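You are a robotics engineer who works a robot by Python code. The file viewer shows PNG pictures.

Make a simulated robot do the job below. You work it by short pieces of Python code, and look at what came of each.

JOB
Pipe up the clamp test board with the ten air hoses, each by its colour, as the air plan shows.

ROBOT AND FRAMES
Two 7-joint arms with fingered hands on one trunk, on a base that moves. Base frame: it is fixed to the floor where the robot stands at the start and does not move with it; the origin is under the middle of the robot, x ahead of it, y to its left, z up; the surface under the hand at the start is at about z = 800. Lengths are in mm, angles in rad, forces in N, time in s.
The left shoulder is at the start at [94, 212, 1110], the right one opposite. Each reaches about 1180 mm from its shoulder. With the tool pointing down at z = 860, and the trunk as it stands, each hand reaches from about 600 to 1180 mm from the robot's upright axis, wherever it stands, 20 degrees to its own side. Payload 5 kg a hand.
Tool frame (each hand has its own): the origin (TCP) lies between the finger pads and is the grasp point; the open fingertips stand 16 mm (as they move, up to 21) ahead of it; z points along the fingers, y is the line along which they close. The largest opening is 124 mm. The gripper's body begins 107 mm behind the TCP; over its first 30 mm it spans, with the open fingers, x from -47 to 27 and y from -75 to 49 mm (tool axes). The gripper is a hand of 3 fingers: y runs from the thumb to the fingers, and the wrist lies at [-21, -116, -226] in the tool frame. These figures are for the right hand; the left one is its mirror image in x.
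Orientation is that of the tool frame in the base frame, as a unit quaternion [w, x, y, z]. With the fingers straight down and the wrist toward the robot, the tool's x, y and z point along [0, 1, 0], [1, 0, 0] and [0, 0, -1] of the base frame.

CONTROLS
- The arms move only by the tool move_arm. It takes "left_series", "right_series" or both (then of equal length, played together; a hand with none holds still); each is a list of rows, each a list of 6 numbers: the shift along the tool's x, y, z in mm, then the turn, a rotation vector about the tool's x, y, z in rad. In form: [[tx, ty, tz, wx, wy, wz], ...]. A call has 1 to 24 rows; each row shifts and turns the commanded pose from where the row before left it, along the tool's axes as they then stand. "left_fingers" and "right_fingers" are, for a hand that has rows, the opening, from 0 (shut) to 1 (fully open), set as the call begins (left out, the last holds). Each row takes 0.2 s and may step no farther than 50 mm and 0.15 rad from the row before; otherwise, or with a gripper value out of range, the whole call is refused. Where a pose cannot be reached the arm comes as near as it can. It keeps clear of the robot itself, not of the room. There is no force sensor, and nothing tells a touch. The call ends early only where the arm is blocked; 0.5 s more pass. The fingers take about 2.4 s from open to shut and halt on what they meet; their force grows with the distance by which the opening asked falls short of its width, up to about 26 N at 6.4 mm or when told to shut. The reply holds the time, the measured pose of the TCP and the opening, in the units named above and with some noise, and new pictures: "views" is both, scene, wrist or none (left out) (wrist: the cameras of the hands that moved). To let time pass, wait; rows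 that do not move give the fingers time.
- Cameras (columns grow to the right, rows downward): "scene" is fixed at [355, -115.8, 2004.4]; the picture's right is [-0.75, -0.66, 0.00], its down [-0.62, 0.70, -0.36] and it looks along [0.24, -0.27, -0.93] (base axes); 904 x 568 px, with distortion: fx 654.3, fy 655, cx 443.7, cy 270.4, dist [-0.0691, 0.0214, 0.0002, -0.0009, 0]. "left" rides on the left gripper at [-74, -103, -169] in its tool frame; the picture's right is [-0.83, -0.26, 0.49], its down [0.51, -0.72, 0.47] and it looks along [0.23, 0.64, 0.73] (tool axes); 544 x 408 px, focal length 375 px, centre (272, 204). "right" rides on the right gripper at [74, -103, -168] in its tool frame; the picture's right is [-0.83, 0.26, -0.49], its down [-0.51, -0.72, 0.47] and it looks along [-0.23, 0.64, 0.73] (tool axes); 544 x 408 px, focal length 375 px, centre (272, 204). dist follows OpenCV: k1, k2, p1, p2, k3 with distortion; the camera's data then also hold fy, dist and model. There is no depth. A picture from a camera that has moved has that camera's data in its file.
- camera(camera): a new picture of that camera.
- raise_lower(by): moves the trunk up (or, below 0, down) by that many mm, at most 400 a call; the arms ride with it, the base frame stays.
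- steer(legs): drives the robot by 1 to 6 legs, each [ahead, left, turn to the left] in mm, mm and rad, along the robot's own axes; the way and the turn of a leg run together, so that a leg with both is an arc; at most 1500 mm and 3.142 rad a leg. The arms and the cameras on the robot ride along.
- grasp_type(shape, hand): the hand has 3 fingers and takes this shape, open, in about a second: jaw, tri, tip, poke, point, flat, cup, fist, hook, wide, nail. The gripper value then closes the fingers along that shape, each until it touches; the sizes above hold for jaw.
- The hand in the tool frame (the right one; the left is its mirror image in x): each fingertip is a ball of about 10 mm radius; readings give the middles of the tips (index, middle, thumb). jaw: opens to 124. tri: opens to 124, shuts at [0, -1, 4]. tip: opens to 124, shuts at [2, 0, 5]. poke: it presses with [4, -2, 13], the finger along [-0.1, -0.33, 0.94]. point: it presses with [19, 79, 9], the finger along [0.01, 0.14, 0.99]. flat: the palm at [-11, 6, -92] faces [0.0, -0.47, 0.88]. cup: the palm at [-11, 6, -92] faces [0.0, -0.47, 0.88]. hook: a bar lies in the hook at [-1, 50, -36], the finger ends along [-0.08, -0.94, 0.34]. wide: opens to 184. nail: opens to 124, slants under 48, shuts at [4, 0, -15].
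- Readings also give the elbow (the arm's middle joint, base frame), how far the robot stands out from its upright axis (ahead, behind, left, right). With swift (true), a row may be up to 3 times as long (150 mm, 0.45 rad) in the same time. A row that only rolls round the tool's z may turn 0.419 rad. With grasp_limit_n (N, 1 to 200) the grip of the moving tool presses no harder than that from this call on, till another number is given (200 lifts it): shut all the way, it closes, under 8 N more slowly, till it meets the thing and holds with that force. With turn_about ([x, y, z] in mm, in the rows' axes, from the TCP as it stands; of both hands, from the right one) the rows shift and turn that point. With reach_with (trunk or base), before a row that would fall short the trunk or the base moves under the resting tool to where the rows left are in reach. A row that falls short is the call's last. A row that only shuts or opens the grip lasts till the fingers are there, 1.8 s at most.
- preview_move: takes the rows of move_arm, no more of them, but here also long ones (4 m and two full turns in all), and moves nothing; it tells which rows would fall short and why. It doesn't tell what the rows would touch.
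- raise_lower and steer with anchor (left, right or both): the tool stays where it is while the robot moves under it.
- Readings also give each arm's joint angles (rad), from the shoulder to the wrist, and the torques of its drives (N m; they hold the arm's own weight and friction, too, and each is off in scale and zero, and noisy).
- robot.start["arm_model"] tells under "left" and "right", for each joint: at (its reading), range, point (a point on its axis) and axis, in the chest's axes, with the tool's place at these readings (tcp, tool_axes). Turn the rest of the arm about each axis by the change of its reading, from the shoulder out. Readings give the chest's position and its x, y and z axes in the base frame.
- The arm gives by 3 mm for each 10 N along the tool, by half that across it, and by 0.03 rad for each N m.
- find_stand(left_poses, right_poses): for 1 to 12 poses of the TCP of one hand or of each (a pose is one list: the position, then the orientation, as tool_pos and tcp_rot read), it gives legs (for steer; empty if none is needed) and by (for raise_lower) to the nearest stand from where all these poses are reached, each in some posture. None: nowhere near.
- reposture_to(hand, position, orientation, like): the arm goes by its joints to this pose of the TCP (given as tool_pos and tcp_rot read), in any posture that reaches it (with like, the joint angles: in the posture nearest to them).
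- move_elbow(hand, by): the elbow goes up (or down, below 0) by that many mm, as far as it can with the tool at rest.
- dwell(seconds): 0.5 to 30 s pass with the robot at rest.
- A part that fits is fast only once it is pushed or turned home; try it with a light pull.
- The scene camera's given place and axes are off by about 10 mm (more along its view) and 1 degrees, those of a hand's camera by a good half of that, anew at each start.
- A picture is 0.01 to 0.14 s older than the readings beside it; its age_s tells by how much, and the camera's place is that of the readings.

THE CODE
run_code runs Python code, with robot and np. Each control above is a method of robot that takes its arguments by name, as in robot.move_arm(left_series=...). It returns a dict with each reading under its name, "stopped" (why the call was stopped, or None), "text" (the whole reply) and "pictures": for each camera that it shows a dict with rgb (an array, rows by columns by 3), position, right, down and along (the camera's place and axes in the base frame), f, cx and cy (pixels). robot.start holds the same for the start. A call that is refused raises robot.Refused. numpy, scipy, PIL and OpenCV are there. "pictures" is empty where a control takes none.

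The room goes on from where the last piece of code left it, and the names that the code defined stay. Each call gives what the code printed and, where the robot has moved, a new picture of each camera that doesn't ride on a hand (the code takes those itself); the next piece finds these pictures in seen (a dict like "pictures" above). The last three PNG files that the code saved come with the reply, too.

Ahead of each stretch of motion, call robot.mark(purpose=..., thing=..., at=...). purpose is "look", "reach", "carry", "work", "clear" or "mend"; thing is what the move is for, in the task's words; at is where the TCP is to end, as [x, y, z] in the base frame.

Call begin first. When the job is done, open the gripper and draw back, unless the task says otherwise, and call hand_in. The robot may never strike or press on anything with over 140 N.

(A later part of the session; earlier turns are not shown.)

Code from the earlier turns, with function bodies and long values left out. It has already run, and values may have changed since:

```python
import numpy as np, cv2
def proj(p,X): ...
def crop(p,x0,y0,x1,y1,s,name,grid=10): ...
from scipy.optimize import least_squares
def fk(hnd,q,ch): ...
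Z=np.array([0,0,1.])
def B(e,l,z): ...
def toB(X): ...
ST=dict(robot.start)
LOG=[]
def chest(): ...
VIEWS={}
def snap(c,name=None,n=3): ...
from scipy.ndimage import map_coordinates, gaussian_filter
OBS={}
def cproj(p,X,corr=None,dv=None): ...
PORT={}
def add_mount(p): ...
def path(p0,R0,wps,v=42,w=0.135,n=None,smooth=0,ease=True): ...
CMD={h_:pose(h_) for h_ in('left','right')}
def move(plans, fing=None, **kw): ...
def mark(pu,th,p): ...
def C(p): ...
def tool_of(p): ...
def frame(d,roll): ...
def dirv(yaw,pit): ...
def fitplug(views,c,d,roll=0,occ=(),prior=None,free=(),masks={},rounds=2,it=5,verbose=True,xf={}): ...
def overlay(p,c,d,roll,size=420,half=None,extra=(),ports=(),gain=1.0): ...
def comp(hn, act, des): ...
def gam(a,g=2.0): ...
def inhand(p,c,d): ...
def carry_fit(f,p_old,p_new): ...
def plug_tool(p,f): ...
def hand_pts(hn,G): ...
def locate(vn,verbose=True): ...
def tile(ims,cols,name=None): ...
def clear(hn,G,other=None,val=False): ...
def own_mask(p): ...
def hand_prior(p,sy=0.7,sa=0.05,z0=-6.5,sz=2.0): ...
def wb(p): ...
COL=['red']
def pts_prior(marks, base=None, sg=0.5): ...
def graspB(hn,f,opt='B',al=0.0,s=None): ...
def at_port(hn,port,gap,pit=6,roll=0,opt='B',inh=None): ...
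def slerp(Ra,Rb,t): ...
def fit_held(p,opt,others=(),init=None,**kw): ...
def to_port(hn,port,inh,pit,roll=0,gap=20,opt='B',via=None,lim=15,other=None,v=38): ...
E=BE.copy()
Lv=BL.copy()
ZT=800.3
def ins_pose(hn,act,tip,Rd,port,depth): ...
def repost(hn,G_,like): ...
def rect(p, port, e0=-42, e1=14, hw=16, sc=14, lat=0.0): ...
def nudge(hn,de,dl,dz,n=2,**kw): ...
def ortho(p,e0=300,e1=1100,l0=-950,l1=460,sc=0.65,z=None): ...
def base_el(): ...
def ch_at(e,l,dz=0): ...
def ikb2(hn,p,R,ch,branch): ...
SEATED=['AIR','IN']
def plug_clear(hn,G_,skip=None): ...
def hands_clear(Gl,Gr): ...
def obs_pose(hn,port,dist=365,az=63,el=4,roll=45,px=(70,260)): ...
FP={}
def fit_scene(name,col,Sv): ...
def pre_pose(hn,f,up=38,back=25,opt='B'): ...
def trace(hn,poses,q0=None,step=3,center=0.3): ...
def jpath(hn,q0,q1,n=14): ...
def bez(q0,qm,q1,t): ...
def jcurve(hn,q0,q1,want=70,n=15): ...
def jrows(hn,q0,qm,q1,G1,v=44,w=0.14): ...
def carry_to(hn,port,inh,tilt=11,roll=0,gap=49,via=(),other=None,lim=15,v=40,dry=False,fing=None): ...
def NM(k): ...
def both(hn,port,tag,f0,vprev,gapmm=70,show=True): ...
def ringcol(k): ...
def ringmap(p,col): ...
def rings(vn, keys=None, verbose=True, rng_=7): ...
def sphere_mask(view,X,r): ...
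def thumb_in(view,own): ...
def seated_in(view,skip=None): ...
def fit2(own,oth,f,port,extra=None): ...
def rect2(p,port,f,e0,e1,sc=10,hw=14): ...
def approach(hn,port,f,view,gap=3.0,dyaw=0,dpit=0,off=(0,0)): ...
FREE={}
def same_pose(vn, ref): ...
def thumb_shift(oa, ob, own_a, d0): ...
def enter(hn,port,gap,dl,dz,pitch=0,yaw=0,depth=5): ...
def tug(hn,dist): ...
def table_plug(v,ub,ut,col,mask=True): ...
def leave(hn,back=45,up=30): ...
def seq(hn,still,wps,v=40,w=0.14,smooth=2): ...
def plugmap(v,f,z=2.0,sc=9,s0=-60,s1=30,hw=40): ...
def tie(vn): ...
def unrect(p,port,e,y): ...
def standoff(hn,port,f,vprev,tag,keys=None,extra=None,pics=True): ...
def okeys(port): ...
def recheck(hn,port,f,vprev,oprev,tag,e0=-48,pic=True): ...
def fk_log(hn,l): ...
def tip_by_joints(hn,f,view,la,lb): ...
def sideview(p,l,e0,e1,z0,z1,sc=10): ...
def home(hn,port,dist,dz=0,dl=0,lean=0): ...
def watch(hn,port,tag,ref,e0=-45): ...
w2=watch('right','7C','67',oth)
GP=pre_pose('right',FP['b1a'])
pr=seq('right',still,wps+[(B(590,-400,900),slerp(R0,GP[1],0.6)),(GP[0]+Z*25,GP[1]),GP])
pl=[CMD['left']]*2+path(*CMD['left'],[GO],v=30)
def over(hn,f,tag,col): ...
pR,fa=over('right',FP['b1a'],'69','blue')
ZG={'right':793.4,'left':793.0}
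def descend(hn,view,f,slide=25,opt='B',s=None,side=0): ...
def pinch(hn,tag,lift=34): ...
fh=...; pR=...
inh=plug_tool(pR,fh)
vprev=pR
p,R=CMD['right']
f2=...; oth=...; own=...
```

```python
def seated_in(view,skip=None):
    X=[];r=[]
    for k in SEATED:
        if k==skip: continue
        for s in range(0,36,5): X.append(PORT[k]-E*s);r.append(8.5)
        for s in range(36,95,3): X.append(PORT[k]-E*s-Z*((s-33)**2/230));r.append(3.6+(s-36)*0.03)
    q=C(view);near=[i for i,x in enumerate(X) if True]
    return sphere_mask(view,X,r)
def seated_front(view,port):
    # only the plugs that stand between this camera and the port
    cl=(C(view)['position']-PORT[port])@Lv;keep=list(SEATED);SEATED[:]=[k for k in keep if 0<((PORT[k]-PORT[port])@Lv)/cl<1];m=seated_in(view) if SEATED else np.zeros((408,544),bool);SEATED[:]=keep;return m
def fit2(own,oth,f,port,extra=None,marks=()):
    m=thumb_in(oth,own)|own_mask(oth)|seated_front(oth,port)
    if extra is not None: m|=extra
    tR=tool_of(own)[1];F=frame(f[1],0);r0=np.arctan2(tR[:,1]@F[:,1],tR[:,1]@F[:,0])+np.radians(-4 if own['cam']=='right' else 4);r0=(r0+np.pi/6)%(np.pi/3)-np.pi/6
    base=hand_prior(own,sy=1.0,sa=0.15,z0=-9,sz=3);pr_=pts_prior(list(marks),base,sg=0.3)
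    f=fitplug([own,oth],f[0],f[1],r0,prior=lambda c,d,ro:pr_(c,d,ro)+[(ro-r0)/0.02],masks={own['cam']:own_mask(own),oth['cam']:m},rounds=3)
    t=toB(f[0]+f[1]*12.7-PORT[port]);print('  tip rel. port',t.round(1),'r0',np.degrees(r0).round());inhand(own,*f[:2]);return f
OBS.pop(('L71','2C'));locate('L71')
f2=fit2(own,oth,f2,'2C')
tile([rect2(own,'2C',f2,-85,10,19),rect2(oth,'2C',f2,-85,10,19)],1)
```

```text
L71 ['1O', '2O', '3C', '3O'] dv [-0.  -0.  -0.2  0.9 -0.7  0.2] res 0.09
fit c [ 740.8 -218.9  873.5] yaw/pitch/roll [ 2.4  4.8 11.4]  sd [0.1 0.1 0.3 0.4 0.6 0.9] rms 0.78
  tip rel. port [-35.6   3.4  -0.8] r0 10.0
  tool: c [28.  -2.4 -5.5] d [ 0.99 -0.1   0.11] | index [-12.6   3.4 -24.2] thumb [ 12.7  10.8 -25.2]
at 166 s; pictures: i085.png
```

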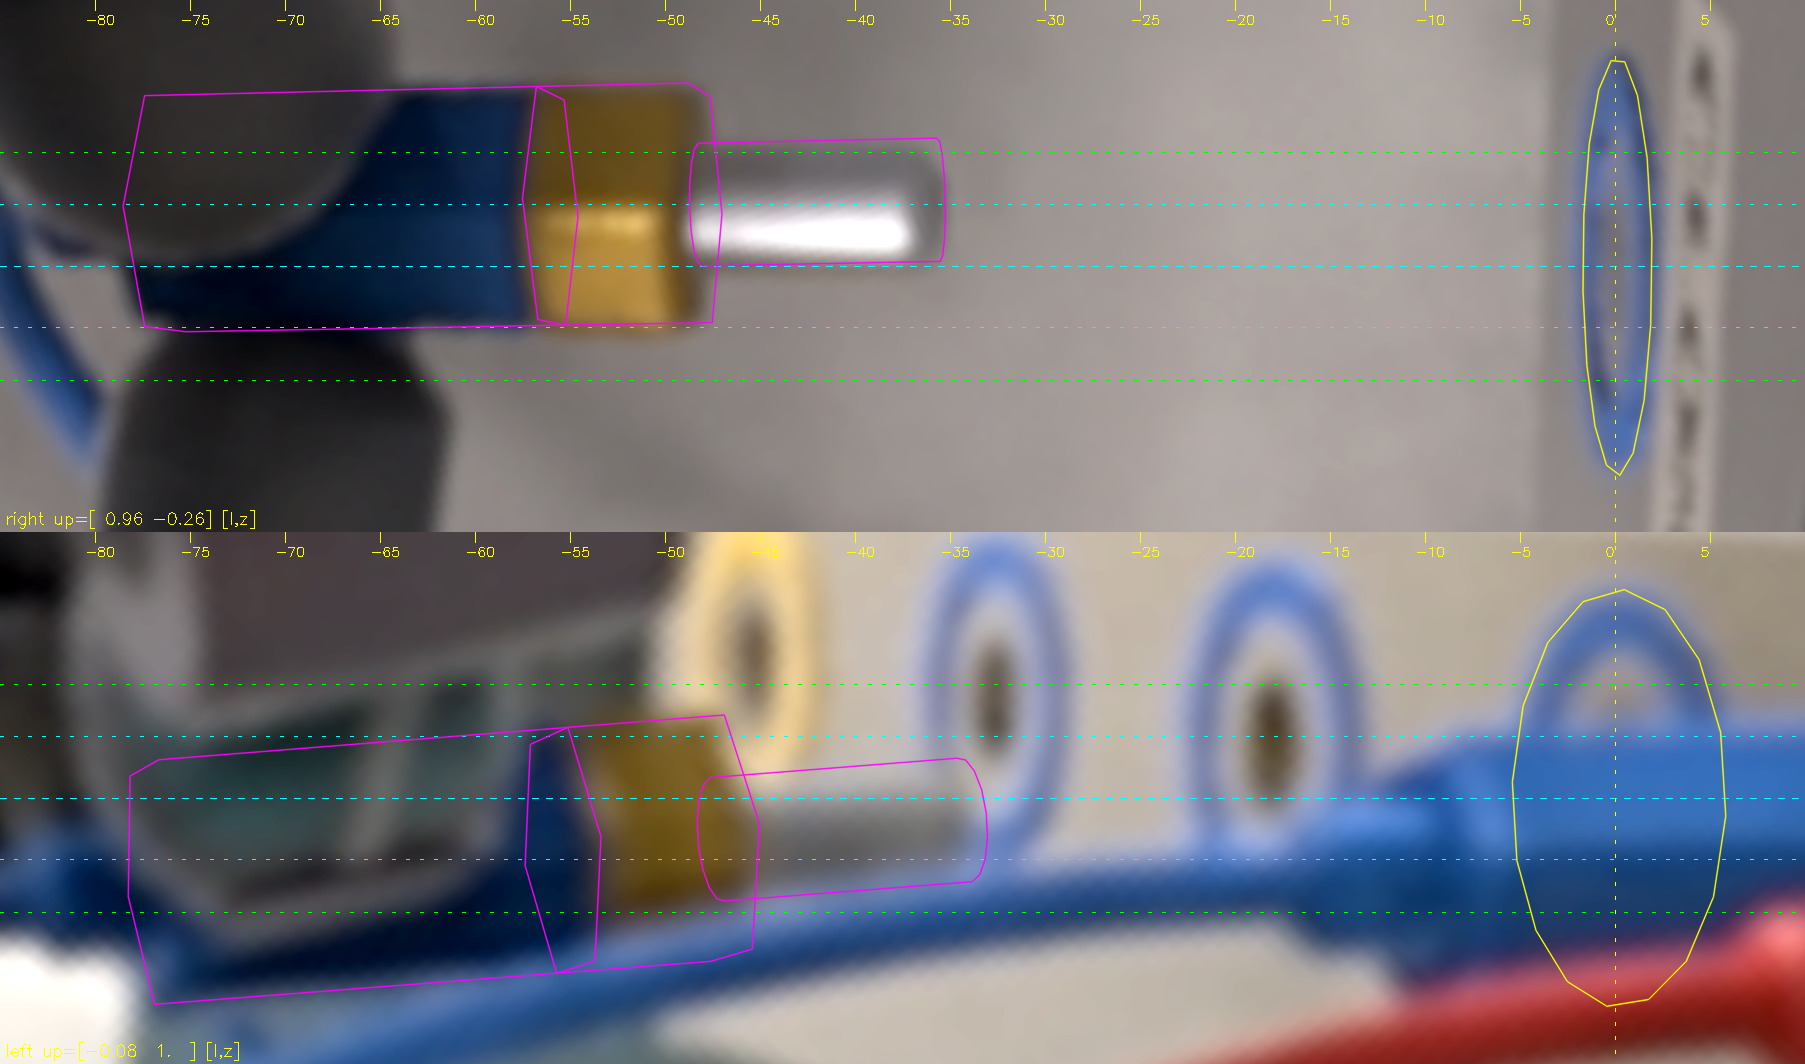

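```python
print(toB(C(own)['position']).round(1))
approach('right','2C',f2,own,gap=4.0,off=(0.25,0))
own2,oth2,fb=recheck('right','2C',f2,own,oth,'72')
```

```text
[ 756.3 -169.6 1066.3]
right t 167.6 B [ 747.1 -221.6  865.4] open 4.0 tips [5.9, 11.3, -14.4] [2.5, -14.8, -15.8] q [1.881, 0.297, -1.689, 1.436, -1.967, 1.717, -0.295] elb [ 481. -546. 1184.]
   err [1.1 0.8 1.2] [2. 1. 3.]
  carried tip [-3.   0.5  1.7]
at 168 s; pictures: scene, i086.png
```

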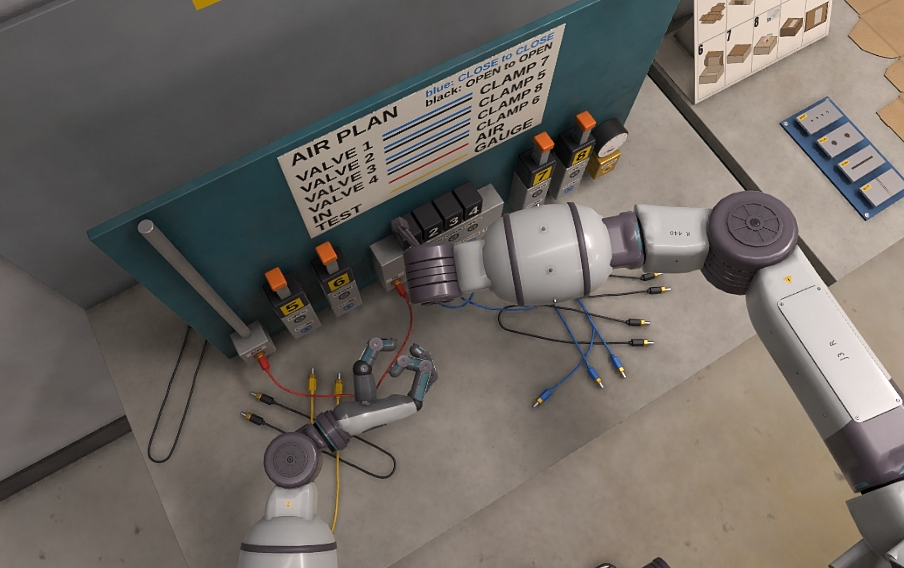

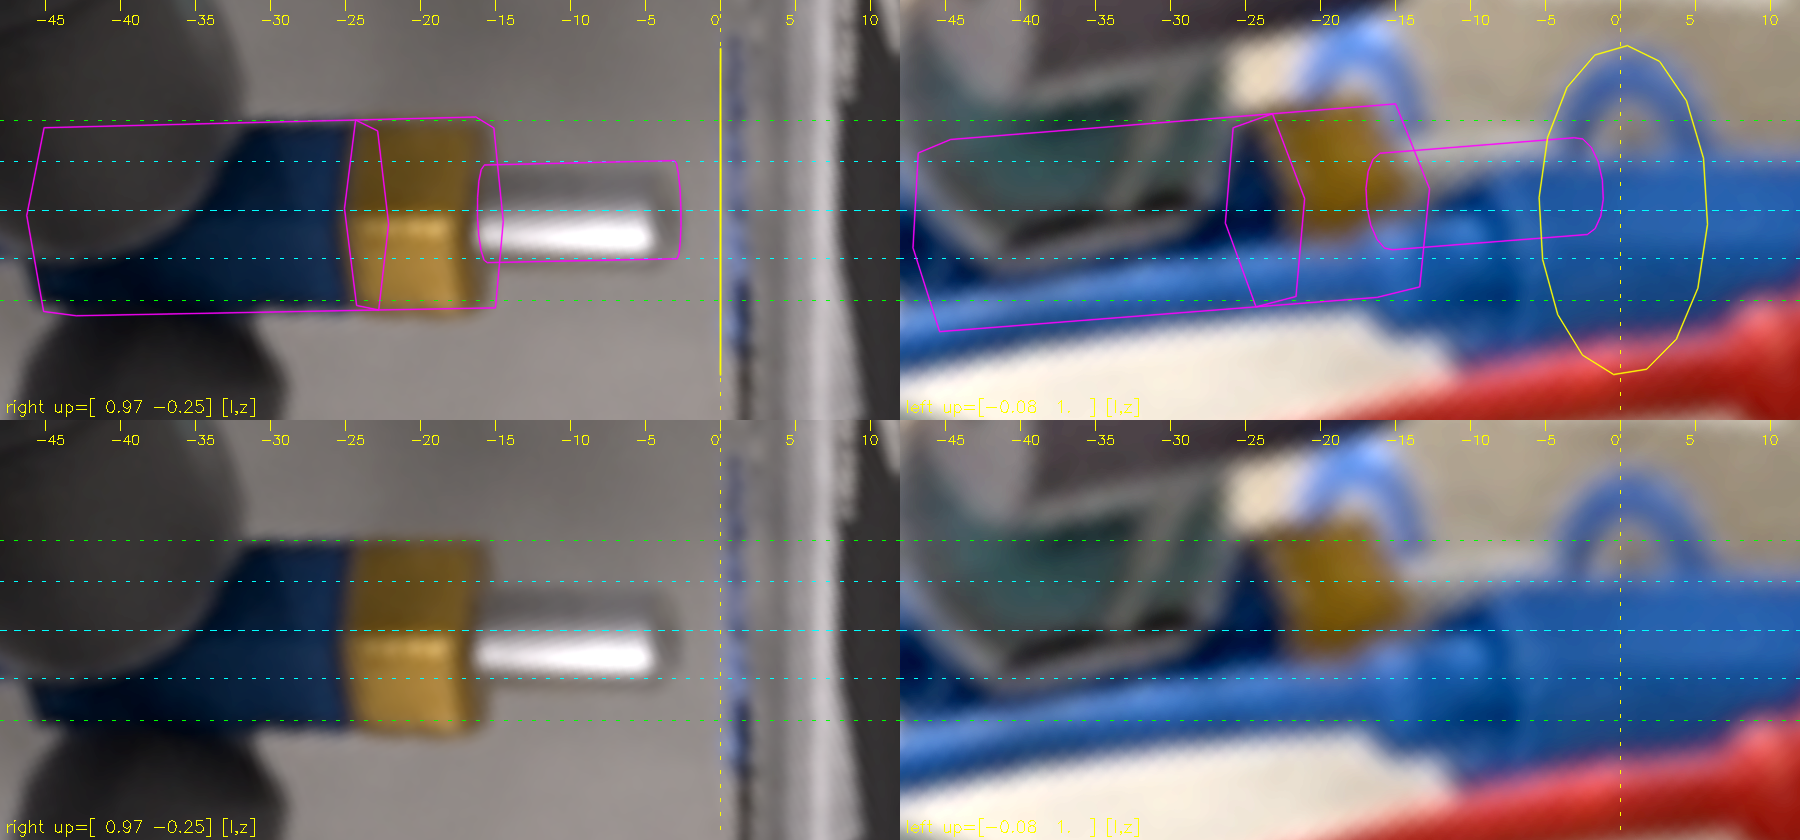

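```python
def hand_in_view(view,own,grow=5):
    X,r=hand_pts(own['cam'],tool_of(own));return sphere_mask(view,X,r+grow)|thumb_in(view,own)
def retie(vn,ref,own,port):
    # small shift of the watching camera since its tied picture, from the scene round the port
    p=VIEWS[vn]
    for k in('position','right','down','along','dv'): p[k]=ref[k].copy()
    q=C(ref);bad=hand_in_view(ref,own,12)|hand_in_view(ref,ref['mate'],12)|own_mask(ref)
    g=np.array([(a,b) for a in np.arange(-30,31,1.5) for b in np.arange(-28,85,1.5)]);X=PORT[port]+g[:,:1]*Lv+g[:,1:]*Z;u=proj(q,X)
    ok=(u[:,0]>5)&(u[:,0]<538)&(u[:,1]>5)&(u[:,1]<402);u=u[ok];u=u[~bad[u[:,1].astype(int),u[:,0].astype(int)]]
    hp=lambda v:(lambda a:a-cv2.GaussianBlur(a,(0,0),3))(np.log(v['rgb'].astype(float).mean(2)+10));A_,B_=hp(ref),hp(p);a=map_coordinates(A_,u.T[::-1],order=3)
    s=least_squares(lambda d:(map_coordinates(B_,(u+d).T[::-1],order=3)-a)/0.03,[0.,0.],diff_step=None,x_scale=1,loss='soft_l1')
    J=np.stack([(cproj(p,PORT[port],dv=p['dv']+np.eye(6)[i])[0]-cproj(p,PORT[port],dv=p['dv'])[0]) for i in range(3)],1);p['dv']=p['dv']+np.r_[np.linalg.pinv(J)@s.x,0,0,0];return s.x,len(u)
def hand_dz(oa,ob,own_a,f,d0,port):
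    tp,tR=tool_of(own_a);qa,qb=C(oa),C(ob);X0=tp+tR@(own_a['tips'][2]+[0,-10,-3]);v=X0-qa['position'];v/=np.linalg.norm(v);n=np.cross(v,E);n/=np.linalg.norm(n);n*=np.sign(n[2]);w=np.cross(n,v);w*=np.sign(w@E)
    g=np.array([(a,b) for a in np.arange(-8,8.1,.6) for b in np.arange(-9,14.1,.6)]);P_=X0+g[:,:1]*w+g[:,1:]*n
    bad=seated_front(oa,port);ok=np.ones(len(P_),bool)
    for q,X in((qa,P_),(qb,P_+d0)): u=proj(q,X).round().astype(int);ok&=~bad[u[:,1],u[:,0]]
    P_=P_[ok];hp=lambda v:(lambda a:a-cv2.GaussianBlur(a,(0,0),2.5))(np.log(v['rgb'].astype(float)+10));A_,B_=hp(oa),hp(ob)
    sm=lambda I,q,X:np.stack([map_coordinates(I[...,i],proj(q,X).T[::-1],order=3) for i in range(3)],1).ravel();a=sm(A_,qa,P_)
    s=least_squares(lambda x:np.r_[(sm(B_,qb,P_+d0+E*x[0]+Z*x[1])-a)/0.05,x[0]/0.15],[0.,0.],loss='soft_l1');return s.x,np.corrcoef(a,sm(B_,qb,P_+d0+E*s.x[0]+Z*s.x[1]))[0,1]
def ring_edge_on(own,port):
    q=C(own);v=PORT[port]-q['position'];n=np.cross(v,E);n/=np.linalg.norm(n);n*=np.sign(n@Lv);es=np.arange(-4,4.01,.2);ys=np.arange(-18,18.01,.2)
    u=proj(q,(PORT[port]+es[None,:,None]*E+ys[:,None,None]*n).reshape(-1,3));M=map_coordinates(ringmap(own,ringcol(port)),u.T[::-1],order=1).reshape(len(ys),len(es))
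    inn=np.abs(ys)<7;prof=M[inn].mean(0)-M[np.abs(ys)>14].mean(0);j=int(prof.argmax());a=M[:,max(0,j-3):j+4].mean(1);k=np.arange(len(ys))
    best=max((a[np.abs(ys-c)<10.6].mean()-a[(np.abs(ys-c)>11)&(np.abs(ys-c)<14)].mean()+0.5*(a[(np.abs(ys-c)>8.5)&(np.abs(ys-c)<10.6)].mean()-a[(np.abs(ys-c)>11)&(np.abs(ys-c)<13)].mean()),c) for c in np.arange(-3.5,3.51,.1))
    return es[j],best[1],prof.max(),n
def recheck(hn,port,f,vprev,oprev,tag,e0=-48):
    ot='right' if hn=='left' else 'left';a,b=hn[0].upper()+tag,ot[0].upper()+tag
    own=snap(hn,a,n=5);oth=snap(ot,b,n=5);own['dv']=vprev['dv'].copy();oprev['mate']=vprev
    fb=carry_fit(f,vprev,own);tip=fb[0]+fb[1]*12.7-PORT[port];print('  by readings',toB(tip).round(1))
    sh,npt=retie(b,oprev,own,port);x,cc=hand_dz(oprev,oth,vprev,f,fb[0]-f[0],port);z=tip[2]+x[1];print('  watcher shift',sh.round(2),npt,'hand de,dz',x.round(2),'corr',round(cc,2))
    re,ry,con,n=ring_edge_on(own,port);seen=(PORT[port]-C(own)['position'])@E>-2.5 and con>0.05;print('  ring edge-on e,y,contrast',round(re,1),round(ry,1),round(con,2),'used' if seen else 'NOT used')
    l=((tip@n-ry)-n[2]*z)/(n@Lv) if seen else tip@Lv;e=tip@E-(re if seen else 0)
    d=E*e+Lv*l+Z*z-tip;own['dv']=own['dv']+np.r_[d,0,0,0];fb=(fb[0]+d,fb[1],fb[2]);print('  TIP',np.round([e,l,z],1))
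    tile([rect2(own,port,fb,e0,12,15),rect2(oth,port,fb,e0,12,15),rect(own,port,e0,12,14,15),rect(oth,port,e0,12,14,15)],2)
    return own,oth,fb
own2,oth2,fb=recheck('right','2C',f2,own,oth,'73')
```

```text
by readings [-3.   0.5  1.7]
  watcher shift [0.63 0.15] 1680 hand de,dz [0.75 0.86] corr 0.52
  ring edge-on e,y,contrast 1.0 1.1 0.36 used
  TIP [-4.  -0.4  2.5]
at 168 s; pictures: i087.png
```

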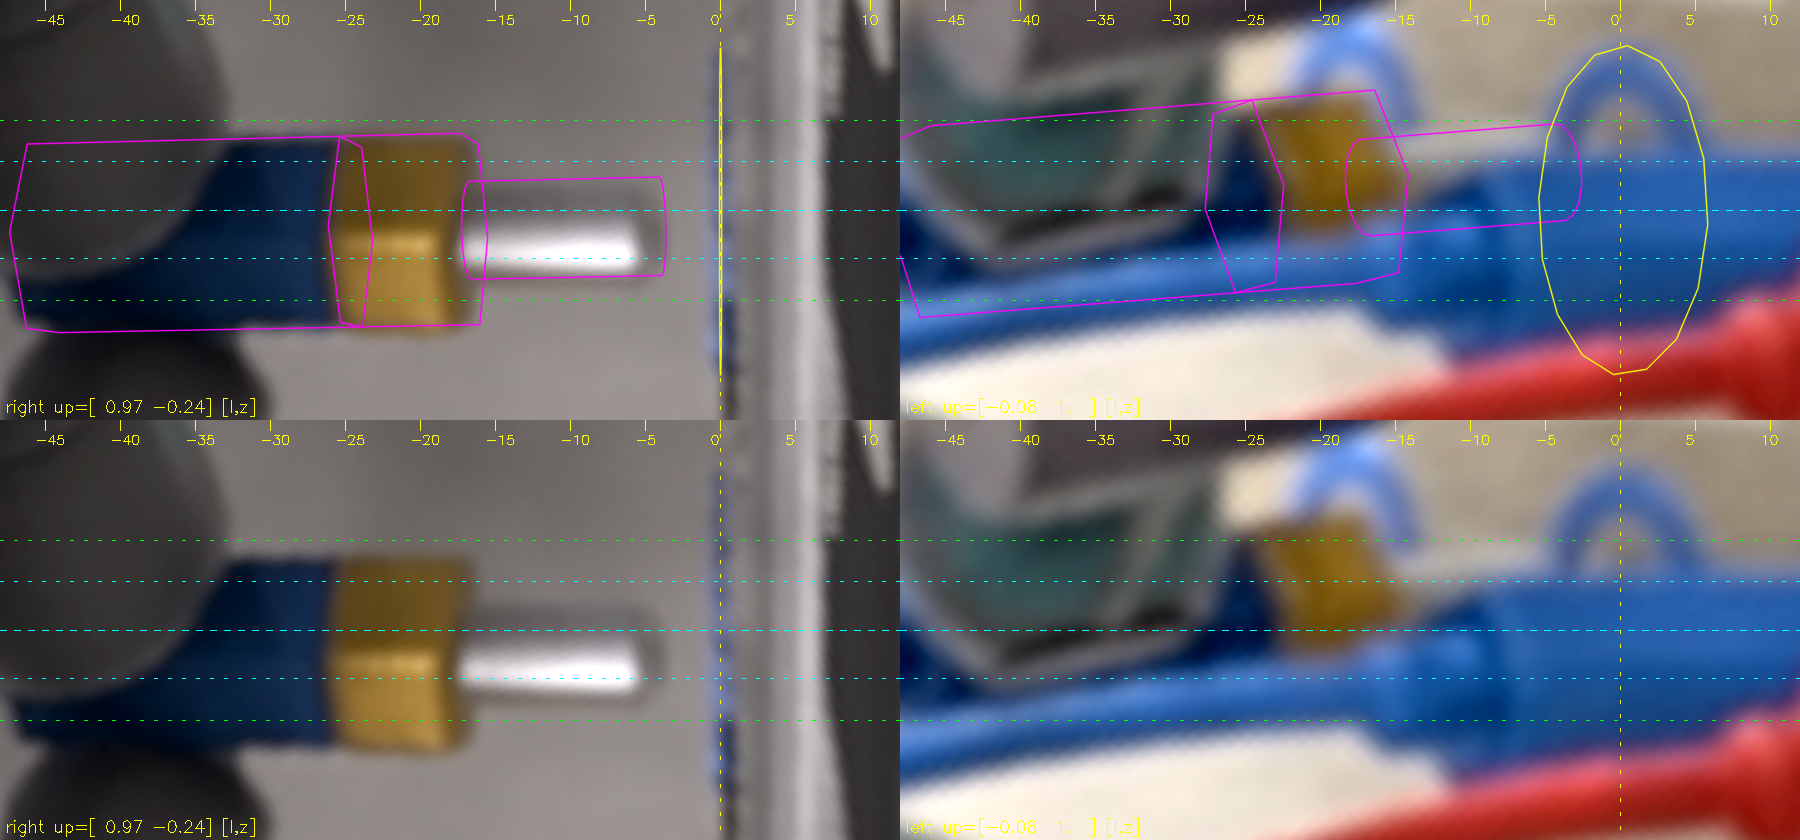

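```python
nudge('right',2.5,0.6,-2.3,2);FREE['right']=LOG[-1]
own2,oth2,fb=recheck('right','2C',f2,own,oth,'74')
```

```text
right t 168.3 B [ 747.5 -222.1  862.9] open 4.0 tips [5.9, 11.3, -14.4] [2.5, -14.8, -15.8] q [1.878, 0.295, -1.691, 1.428, -1.969, 1.712, -0.298] elb [ 481. -544. 1187.]
   err [-0.9 -0.3  1. ] [2. 1. 3.]
  by readings [-1.3 -0.4  0.1]
  watcher shift [0.53 0.18] 1562 hand de,dz [ 1.63 -0.47] corr 0.49
  ring edge-on e,y,contrast 0.6 0.0 0.35 used
  TIP [-1.9 -0.5 -0.3]
at 168 s; pictures: scene, i088.png
```

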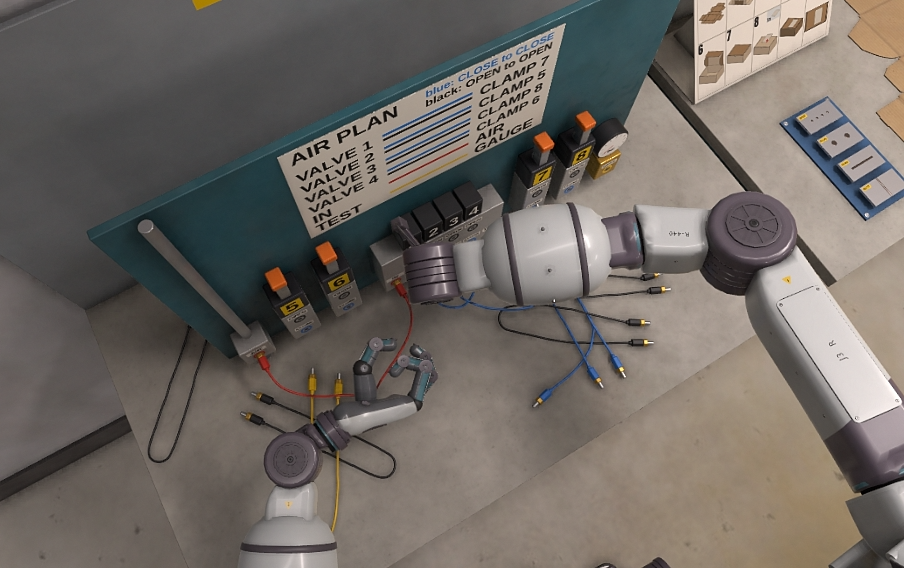

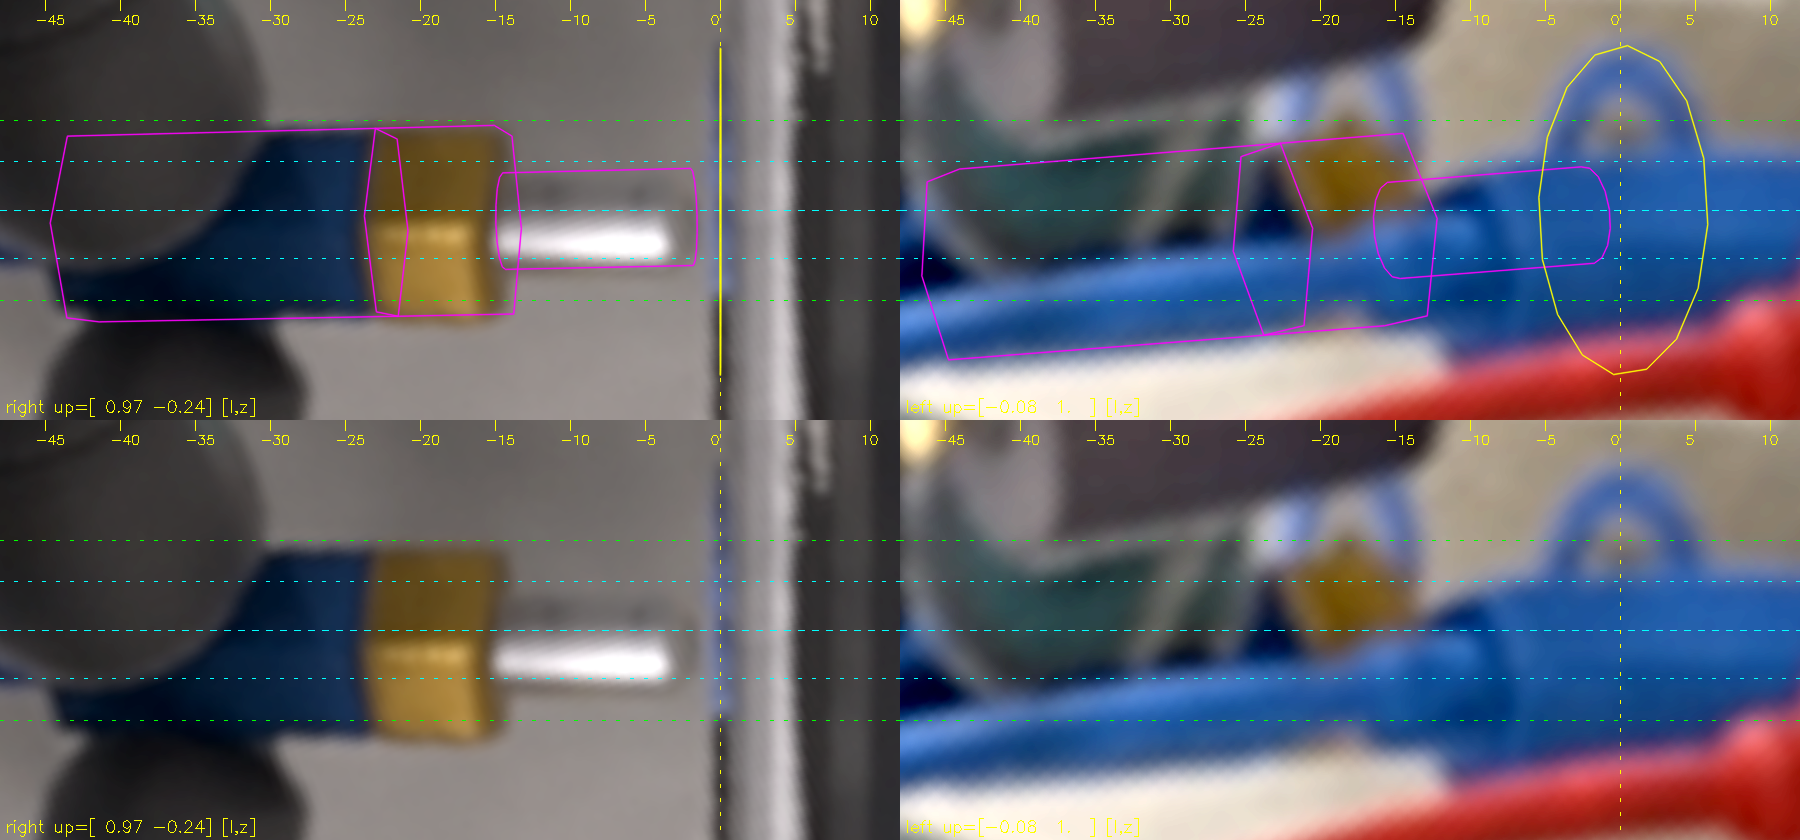

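```python
def force(hn):
    l1,l0=LOG[-1],FREE[hn];q=np.array(l1[hn+'_joint angles']);pp,RR,pts,axs=fk(hn,q,chest());dtau=np.array(l1[hn+'_joint torques'])-np.array(l0[hn+'_joint torques']);sg=np.array([1.5,1.5,1.2,1.0,.25,.25,.08])
    return toB(np.linalg.lstsq(np.cross(axs,pp-10*RR[:,2]-pts)/1000/sg[:,None],dtau/sg,rcond=None)[0])
def watch(hn,port,tag,ref,e0=-45):
    ot='right' if hn=='left' else 'left';b=ot[0].upper()+tag;oth=snap(ot,b,n=4);own=snap(hn,None,n=1);retie(b,ref,own,port);return rect(oth,port,e0,12,14,15)
def insert(hn,port,f,gap,dl,dz,ref,tag,lean=0,over=8.0):
    pit=np.degrees(np.arcsin(f[1][2]));yaw=np.degrees(np.arctan2(f[1]@Lv,f[1]@E));t0=np.array(ST[hn+'_fingertips'])
    enter(hn,port,gap,dl,dz,pit,yaw,5);F=force(hn);dt=np.abs(np.array(ST[hn+'_fingertips'])-t0)[[0,2]].max();ims=[watch(hn,port,tag+'a',ref)]
    if F[0]<5.5 and dt<1.3:
        home(hn,port,8.7+over,dz=30*np.sin(np.radians(pit))*.9,dl=30*np.sin(np.radians(yaw))*.7,lean=lean);ims.append(watch(hn,port,tag+'b',ref));F=force(hn)
        if F[0]>13: tug(hn,over+2.5);ims.append(watch(hn,port,tag+'c',ref))
    else: print('NOT FREE',F.round(1),dt)
    tile(ims,2)
insert('right','2C',fb,1.9,0.7,0.2,oth,'75')
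```

```text
right t 169.6 B [ 755.9 -221.3  863.3] open 3.6 tips [5.9, 11.3, -14.4] [2.5, -14.8, -15.8] q [1.88, 0.286, -1.689, 1.405, -1.969, 1.709, -0.312] elb [ 483. -541. 1185.]
   err [ 0.5 -0.5  0.7] [2. 1. 3.]
hand pushes with [ 4.4 -0.4 -0.1] res [-0.4  0.8  0.7  0.3 -0.6 -0.  -1.2] | full [ 6.1  2.  -0.8] [-0.56  0.44 -0.38]
right t 171.1 B [ 769.7 -219.   865.3] open 4.7 tips [7.0, 12.1, -14.0] [1.8, -13.6, -17.0] q [1.883, 0.265, -1.688, 1.351, -1.969, 1.698, -0.344] elb [ 484. -532. 1187.]
   err [-2.4  1.   0.5] [ 2. -1.  1.]
hand pushes with [ 9.9  3.  -1.7] res [-1.4  0.7  0.8  2.3  0.2 -0.1  2.6] | full [19.6  7.9 -2.8] [-1.32  2.18 -0.68]
  camera e 810.6
at 171 s; pictures: scene, i089.png
```

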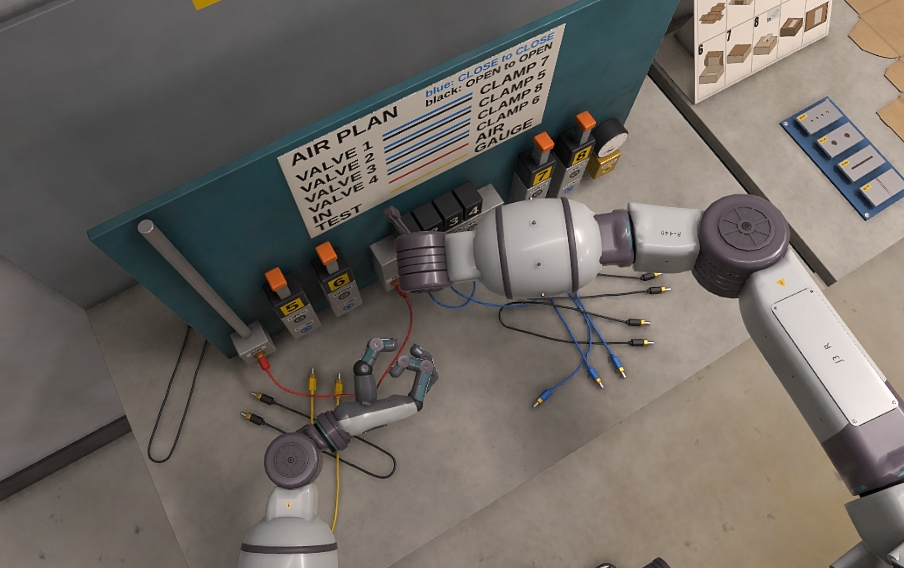

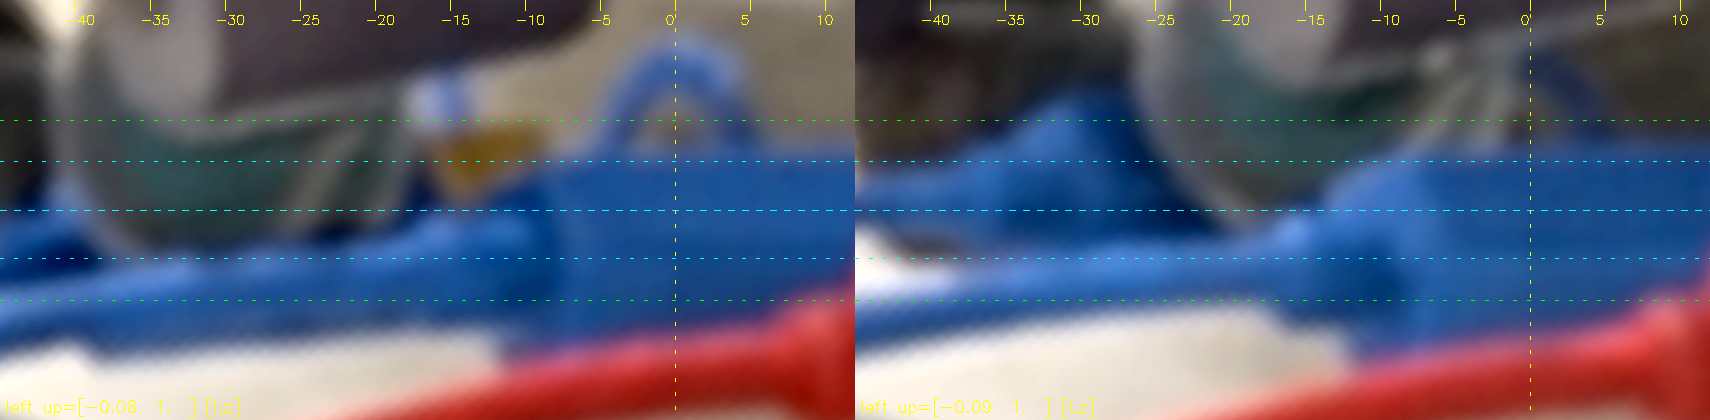

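```python
p,R=CMD['right'];move({'right':[(p,R)]*2},{'right':0},grasp_limit_n=25)
home('right','2C',3.8,dz=-1.0,lean=1.2)
w=watch('right','2C','76',oth);v=snap('right','R76',n=4)
tile([w,rect(v,'2C',-45,12,14,15),w2,rect(VIEWS['L54'],'1C',-45,12,14,15)],2)
```

```text
right t 171.9 B [ 770.9 -219.6  866.7] open 3.3 tips [6.9, 11.6, -13.4] [1.8, -13.6, -17.0] q [1.883, 0.264, -1.688, 1.347, -1.969, 1.698, -0.347] elb [ 486. -531. 1189.]
   err [-1.2  0.4  1.9] [ 4. -1.  1.]
right t 172.6 B [ 772.9 -220.3  866.3] open 3.6 tips [5.8, 11.9, -14.1] [1.2, -14.1, -17.4] q [1.883, 0.262, -1.693, 1.349, -1.984, 1.691, -0.339] elb [ 482. -530. 1187.]
   err [-3.2 -0.4  2.5] [-4.  1.  2.]
hand pushes with [10.8  1.  -2.9] res [-1.1  0.3  1.2  0.6 -0.6  0.2 -0.2] | full [13.3  2.4 -3.2] [-0.29  0.63 -0.29]
  camera e 809.9
at 173 s; pictures: scene, i090.png
```

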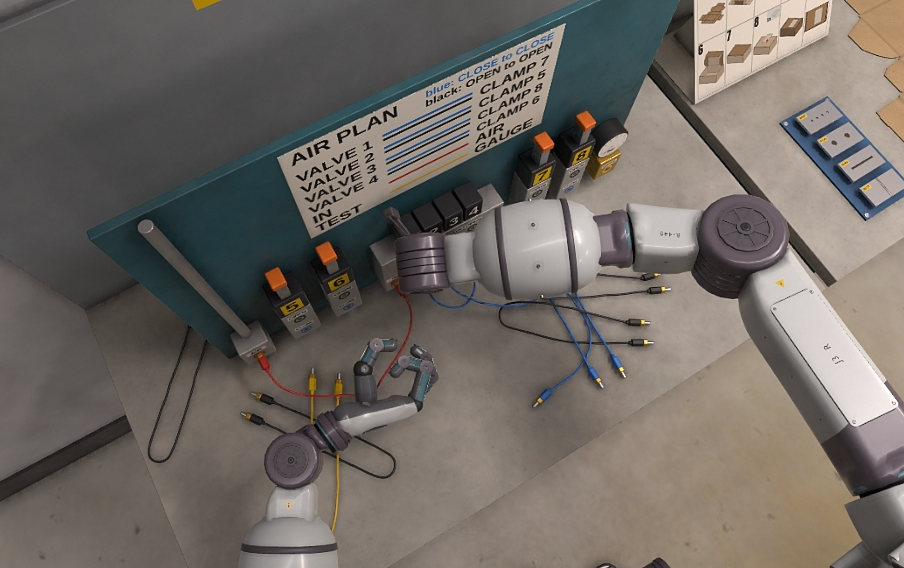

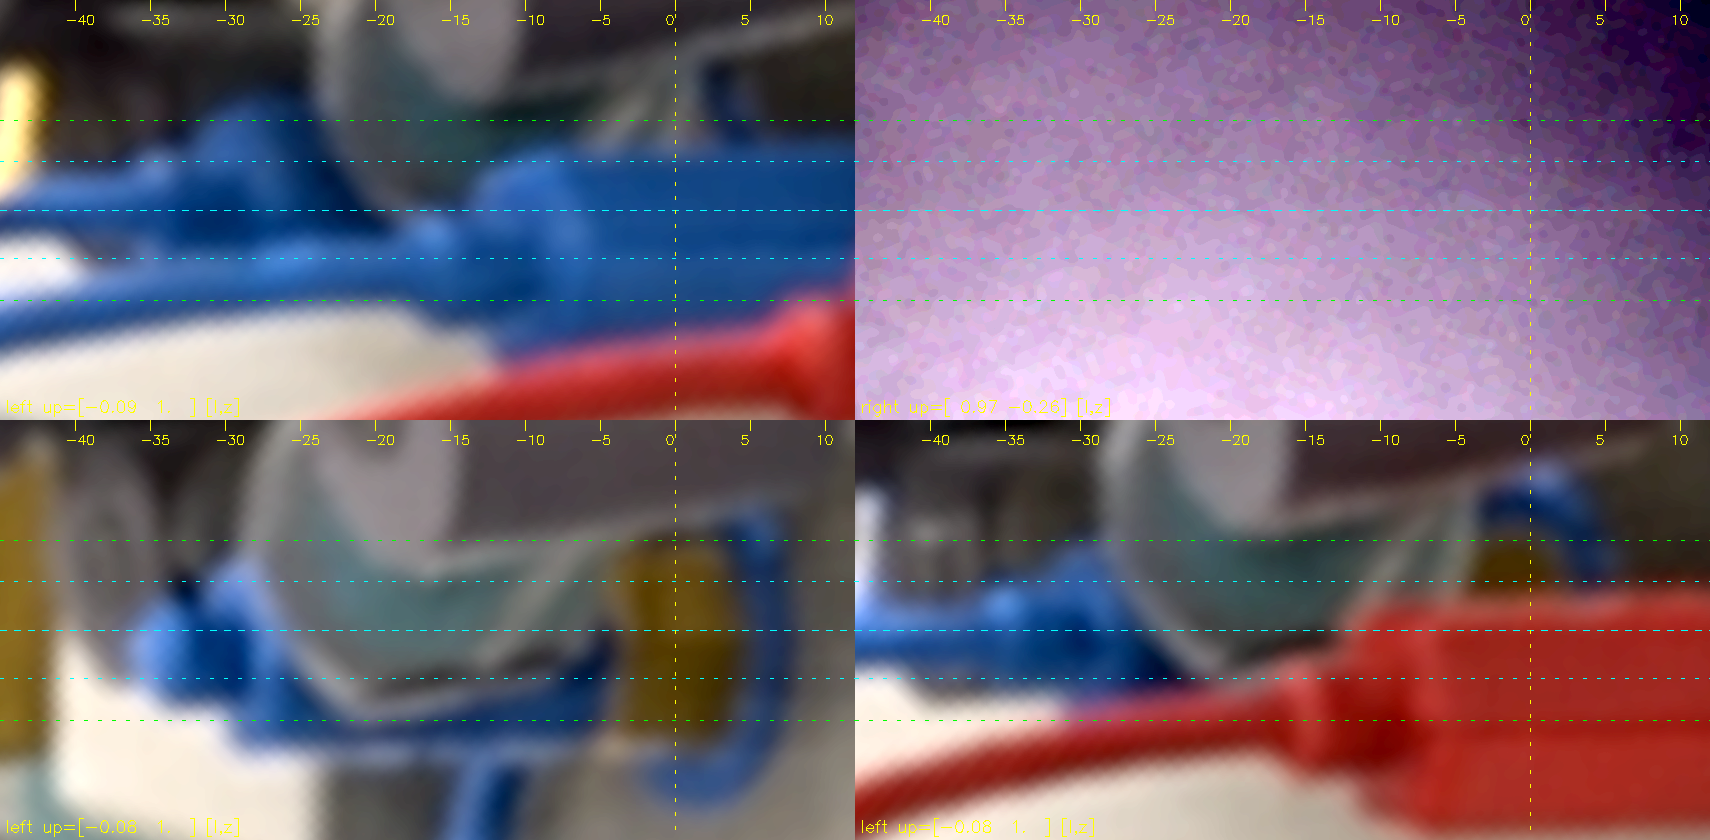

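```python
tug('right',9.5);w3=watch('right','2C','77',oth);tile([w,w3],2)
S=snap('scene','S77',n=8);FP['b1b']=table_plug(S,(545,394),(533,406),'blue')
```

```text
right t 173.4 B [ 770.1 -220.1  866. ] open 3.6 tips [5.8, 11.9, -14.1] [3.2, -14.6, -15.4] q [1.885, 0.271, -1.693, 1.37, -1.984, 1.696, -0.326] elb [ 483. -531. 1189.]
   err [ 3.5 -0.1  2.2] [-4.  1.  4.]
hand pushes with [-9.2 -1.2 -1.2] res [-0.2  0.8  0.1  1.1 -0.5 -0.1 -0.5] | full [-4.2  2.7 -2.2] [-0.91  1.19 -0.64]
fit c [ 476.5 -260.2  806.4] yaw/pitch/roll [100.2  -0.   -0.3]  sd [0.3 0.2 0.1 0.7 0.3 2.4] rms 0.68
at 173 s; pictures: scene, i091.png
```

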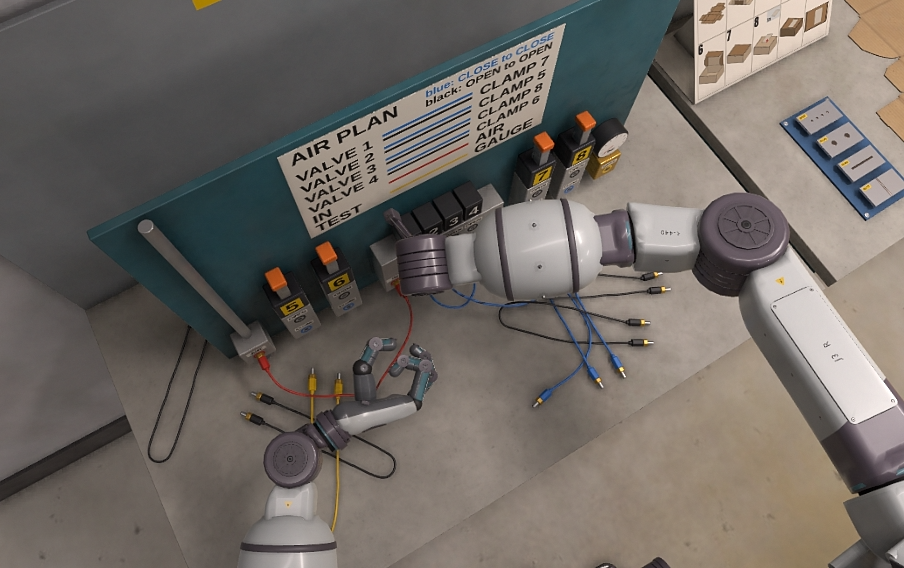

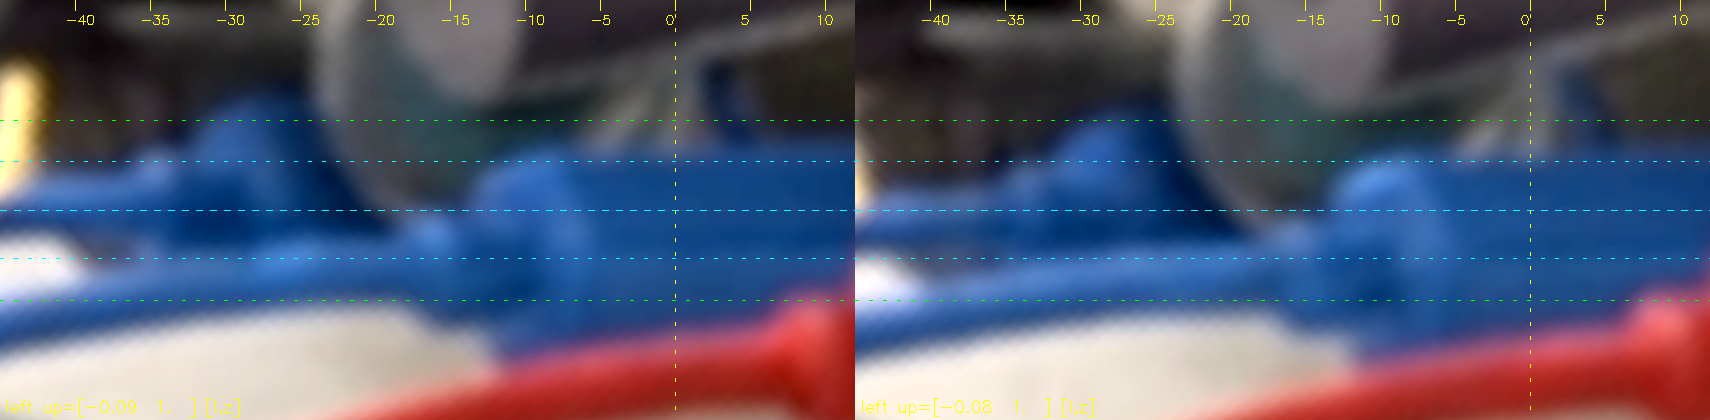

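```python
SEATED.append('2C')
def pano(p,az0,az1,el0,el1,sc=12):
    az=np.radians(np.arange(az0,az1,-1/sc));el=np.radians(np.arange(el1,el0,-1/sc));D=np.cos(el)[:,None,None]*(np.cos(az)[None,:,None]*E+np.sin(az)[None,:,None]*Lv)+np.sin(el)[:,None,None]*Z;q=C(p)
    X=(q['position']+D*1000).reshape(-1,3);u=proj(q,X).astype(np.float32);u[(X-q['position'])@q['along']<500]=-10;u=u.reshape(len(el),len(az),2);a=gam(cv2.remap(p['rgb'],u[...,0],u[...,1],cv2.INTER_CUBIC),1.2).copy()
    for x in range(az0//10*10,az1,-10): cv2.putText(a,str(x),(int((az0-x)*sc)-8,14),0,0.45,(255,255,0),1)
    for y in range(el0//10*10+10,el1,10): cv2.putText(a,str(y),(2,int((el1-y)*sc)+4),0,0.45,(255,255,0),1)
    cv2.putText(a,str(toB(q['position']).round()),(40,a.shape[0]-8),0,0.5,(255,255,0),1);return a
tile([pano(VIEWS[k],140,50,-50,30,10) for k in('R39','L39','L43','R32')],2)
print([(roll,round(clear('right',at_port('right','5C',0,11,roll),val=True))) for roll in range(-28,9,2)])
```

```text
[(-28, -15), (-26, -8), (-24, -1), (-22, 6), (-20, 7), (-18, 7), (-16, 8), (-14, 1), (-12, -5), (-10, -12), (-8, -17), (-6, -17), (-4, -17), (-2, -17), (0, -12), (2, -6), (4, 0), (6, 5), (8, 9)]
at 173 s; pictures: i092.png
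```

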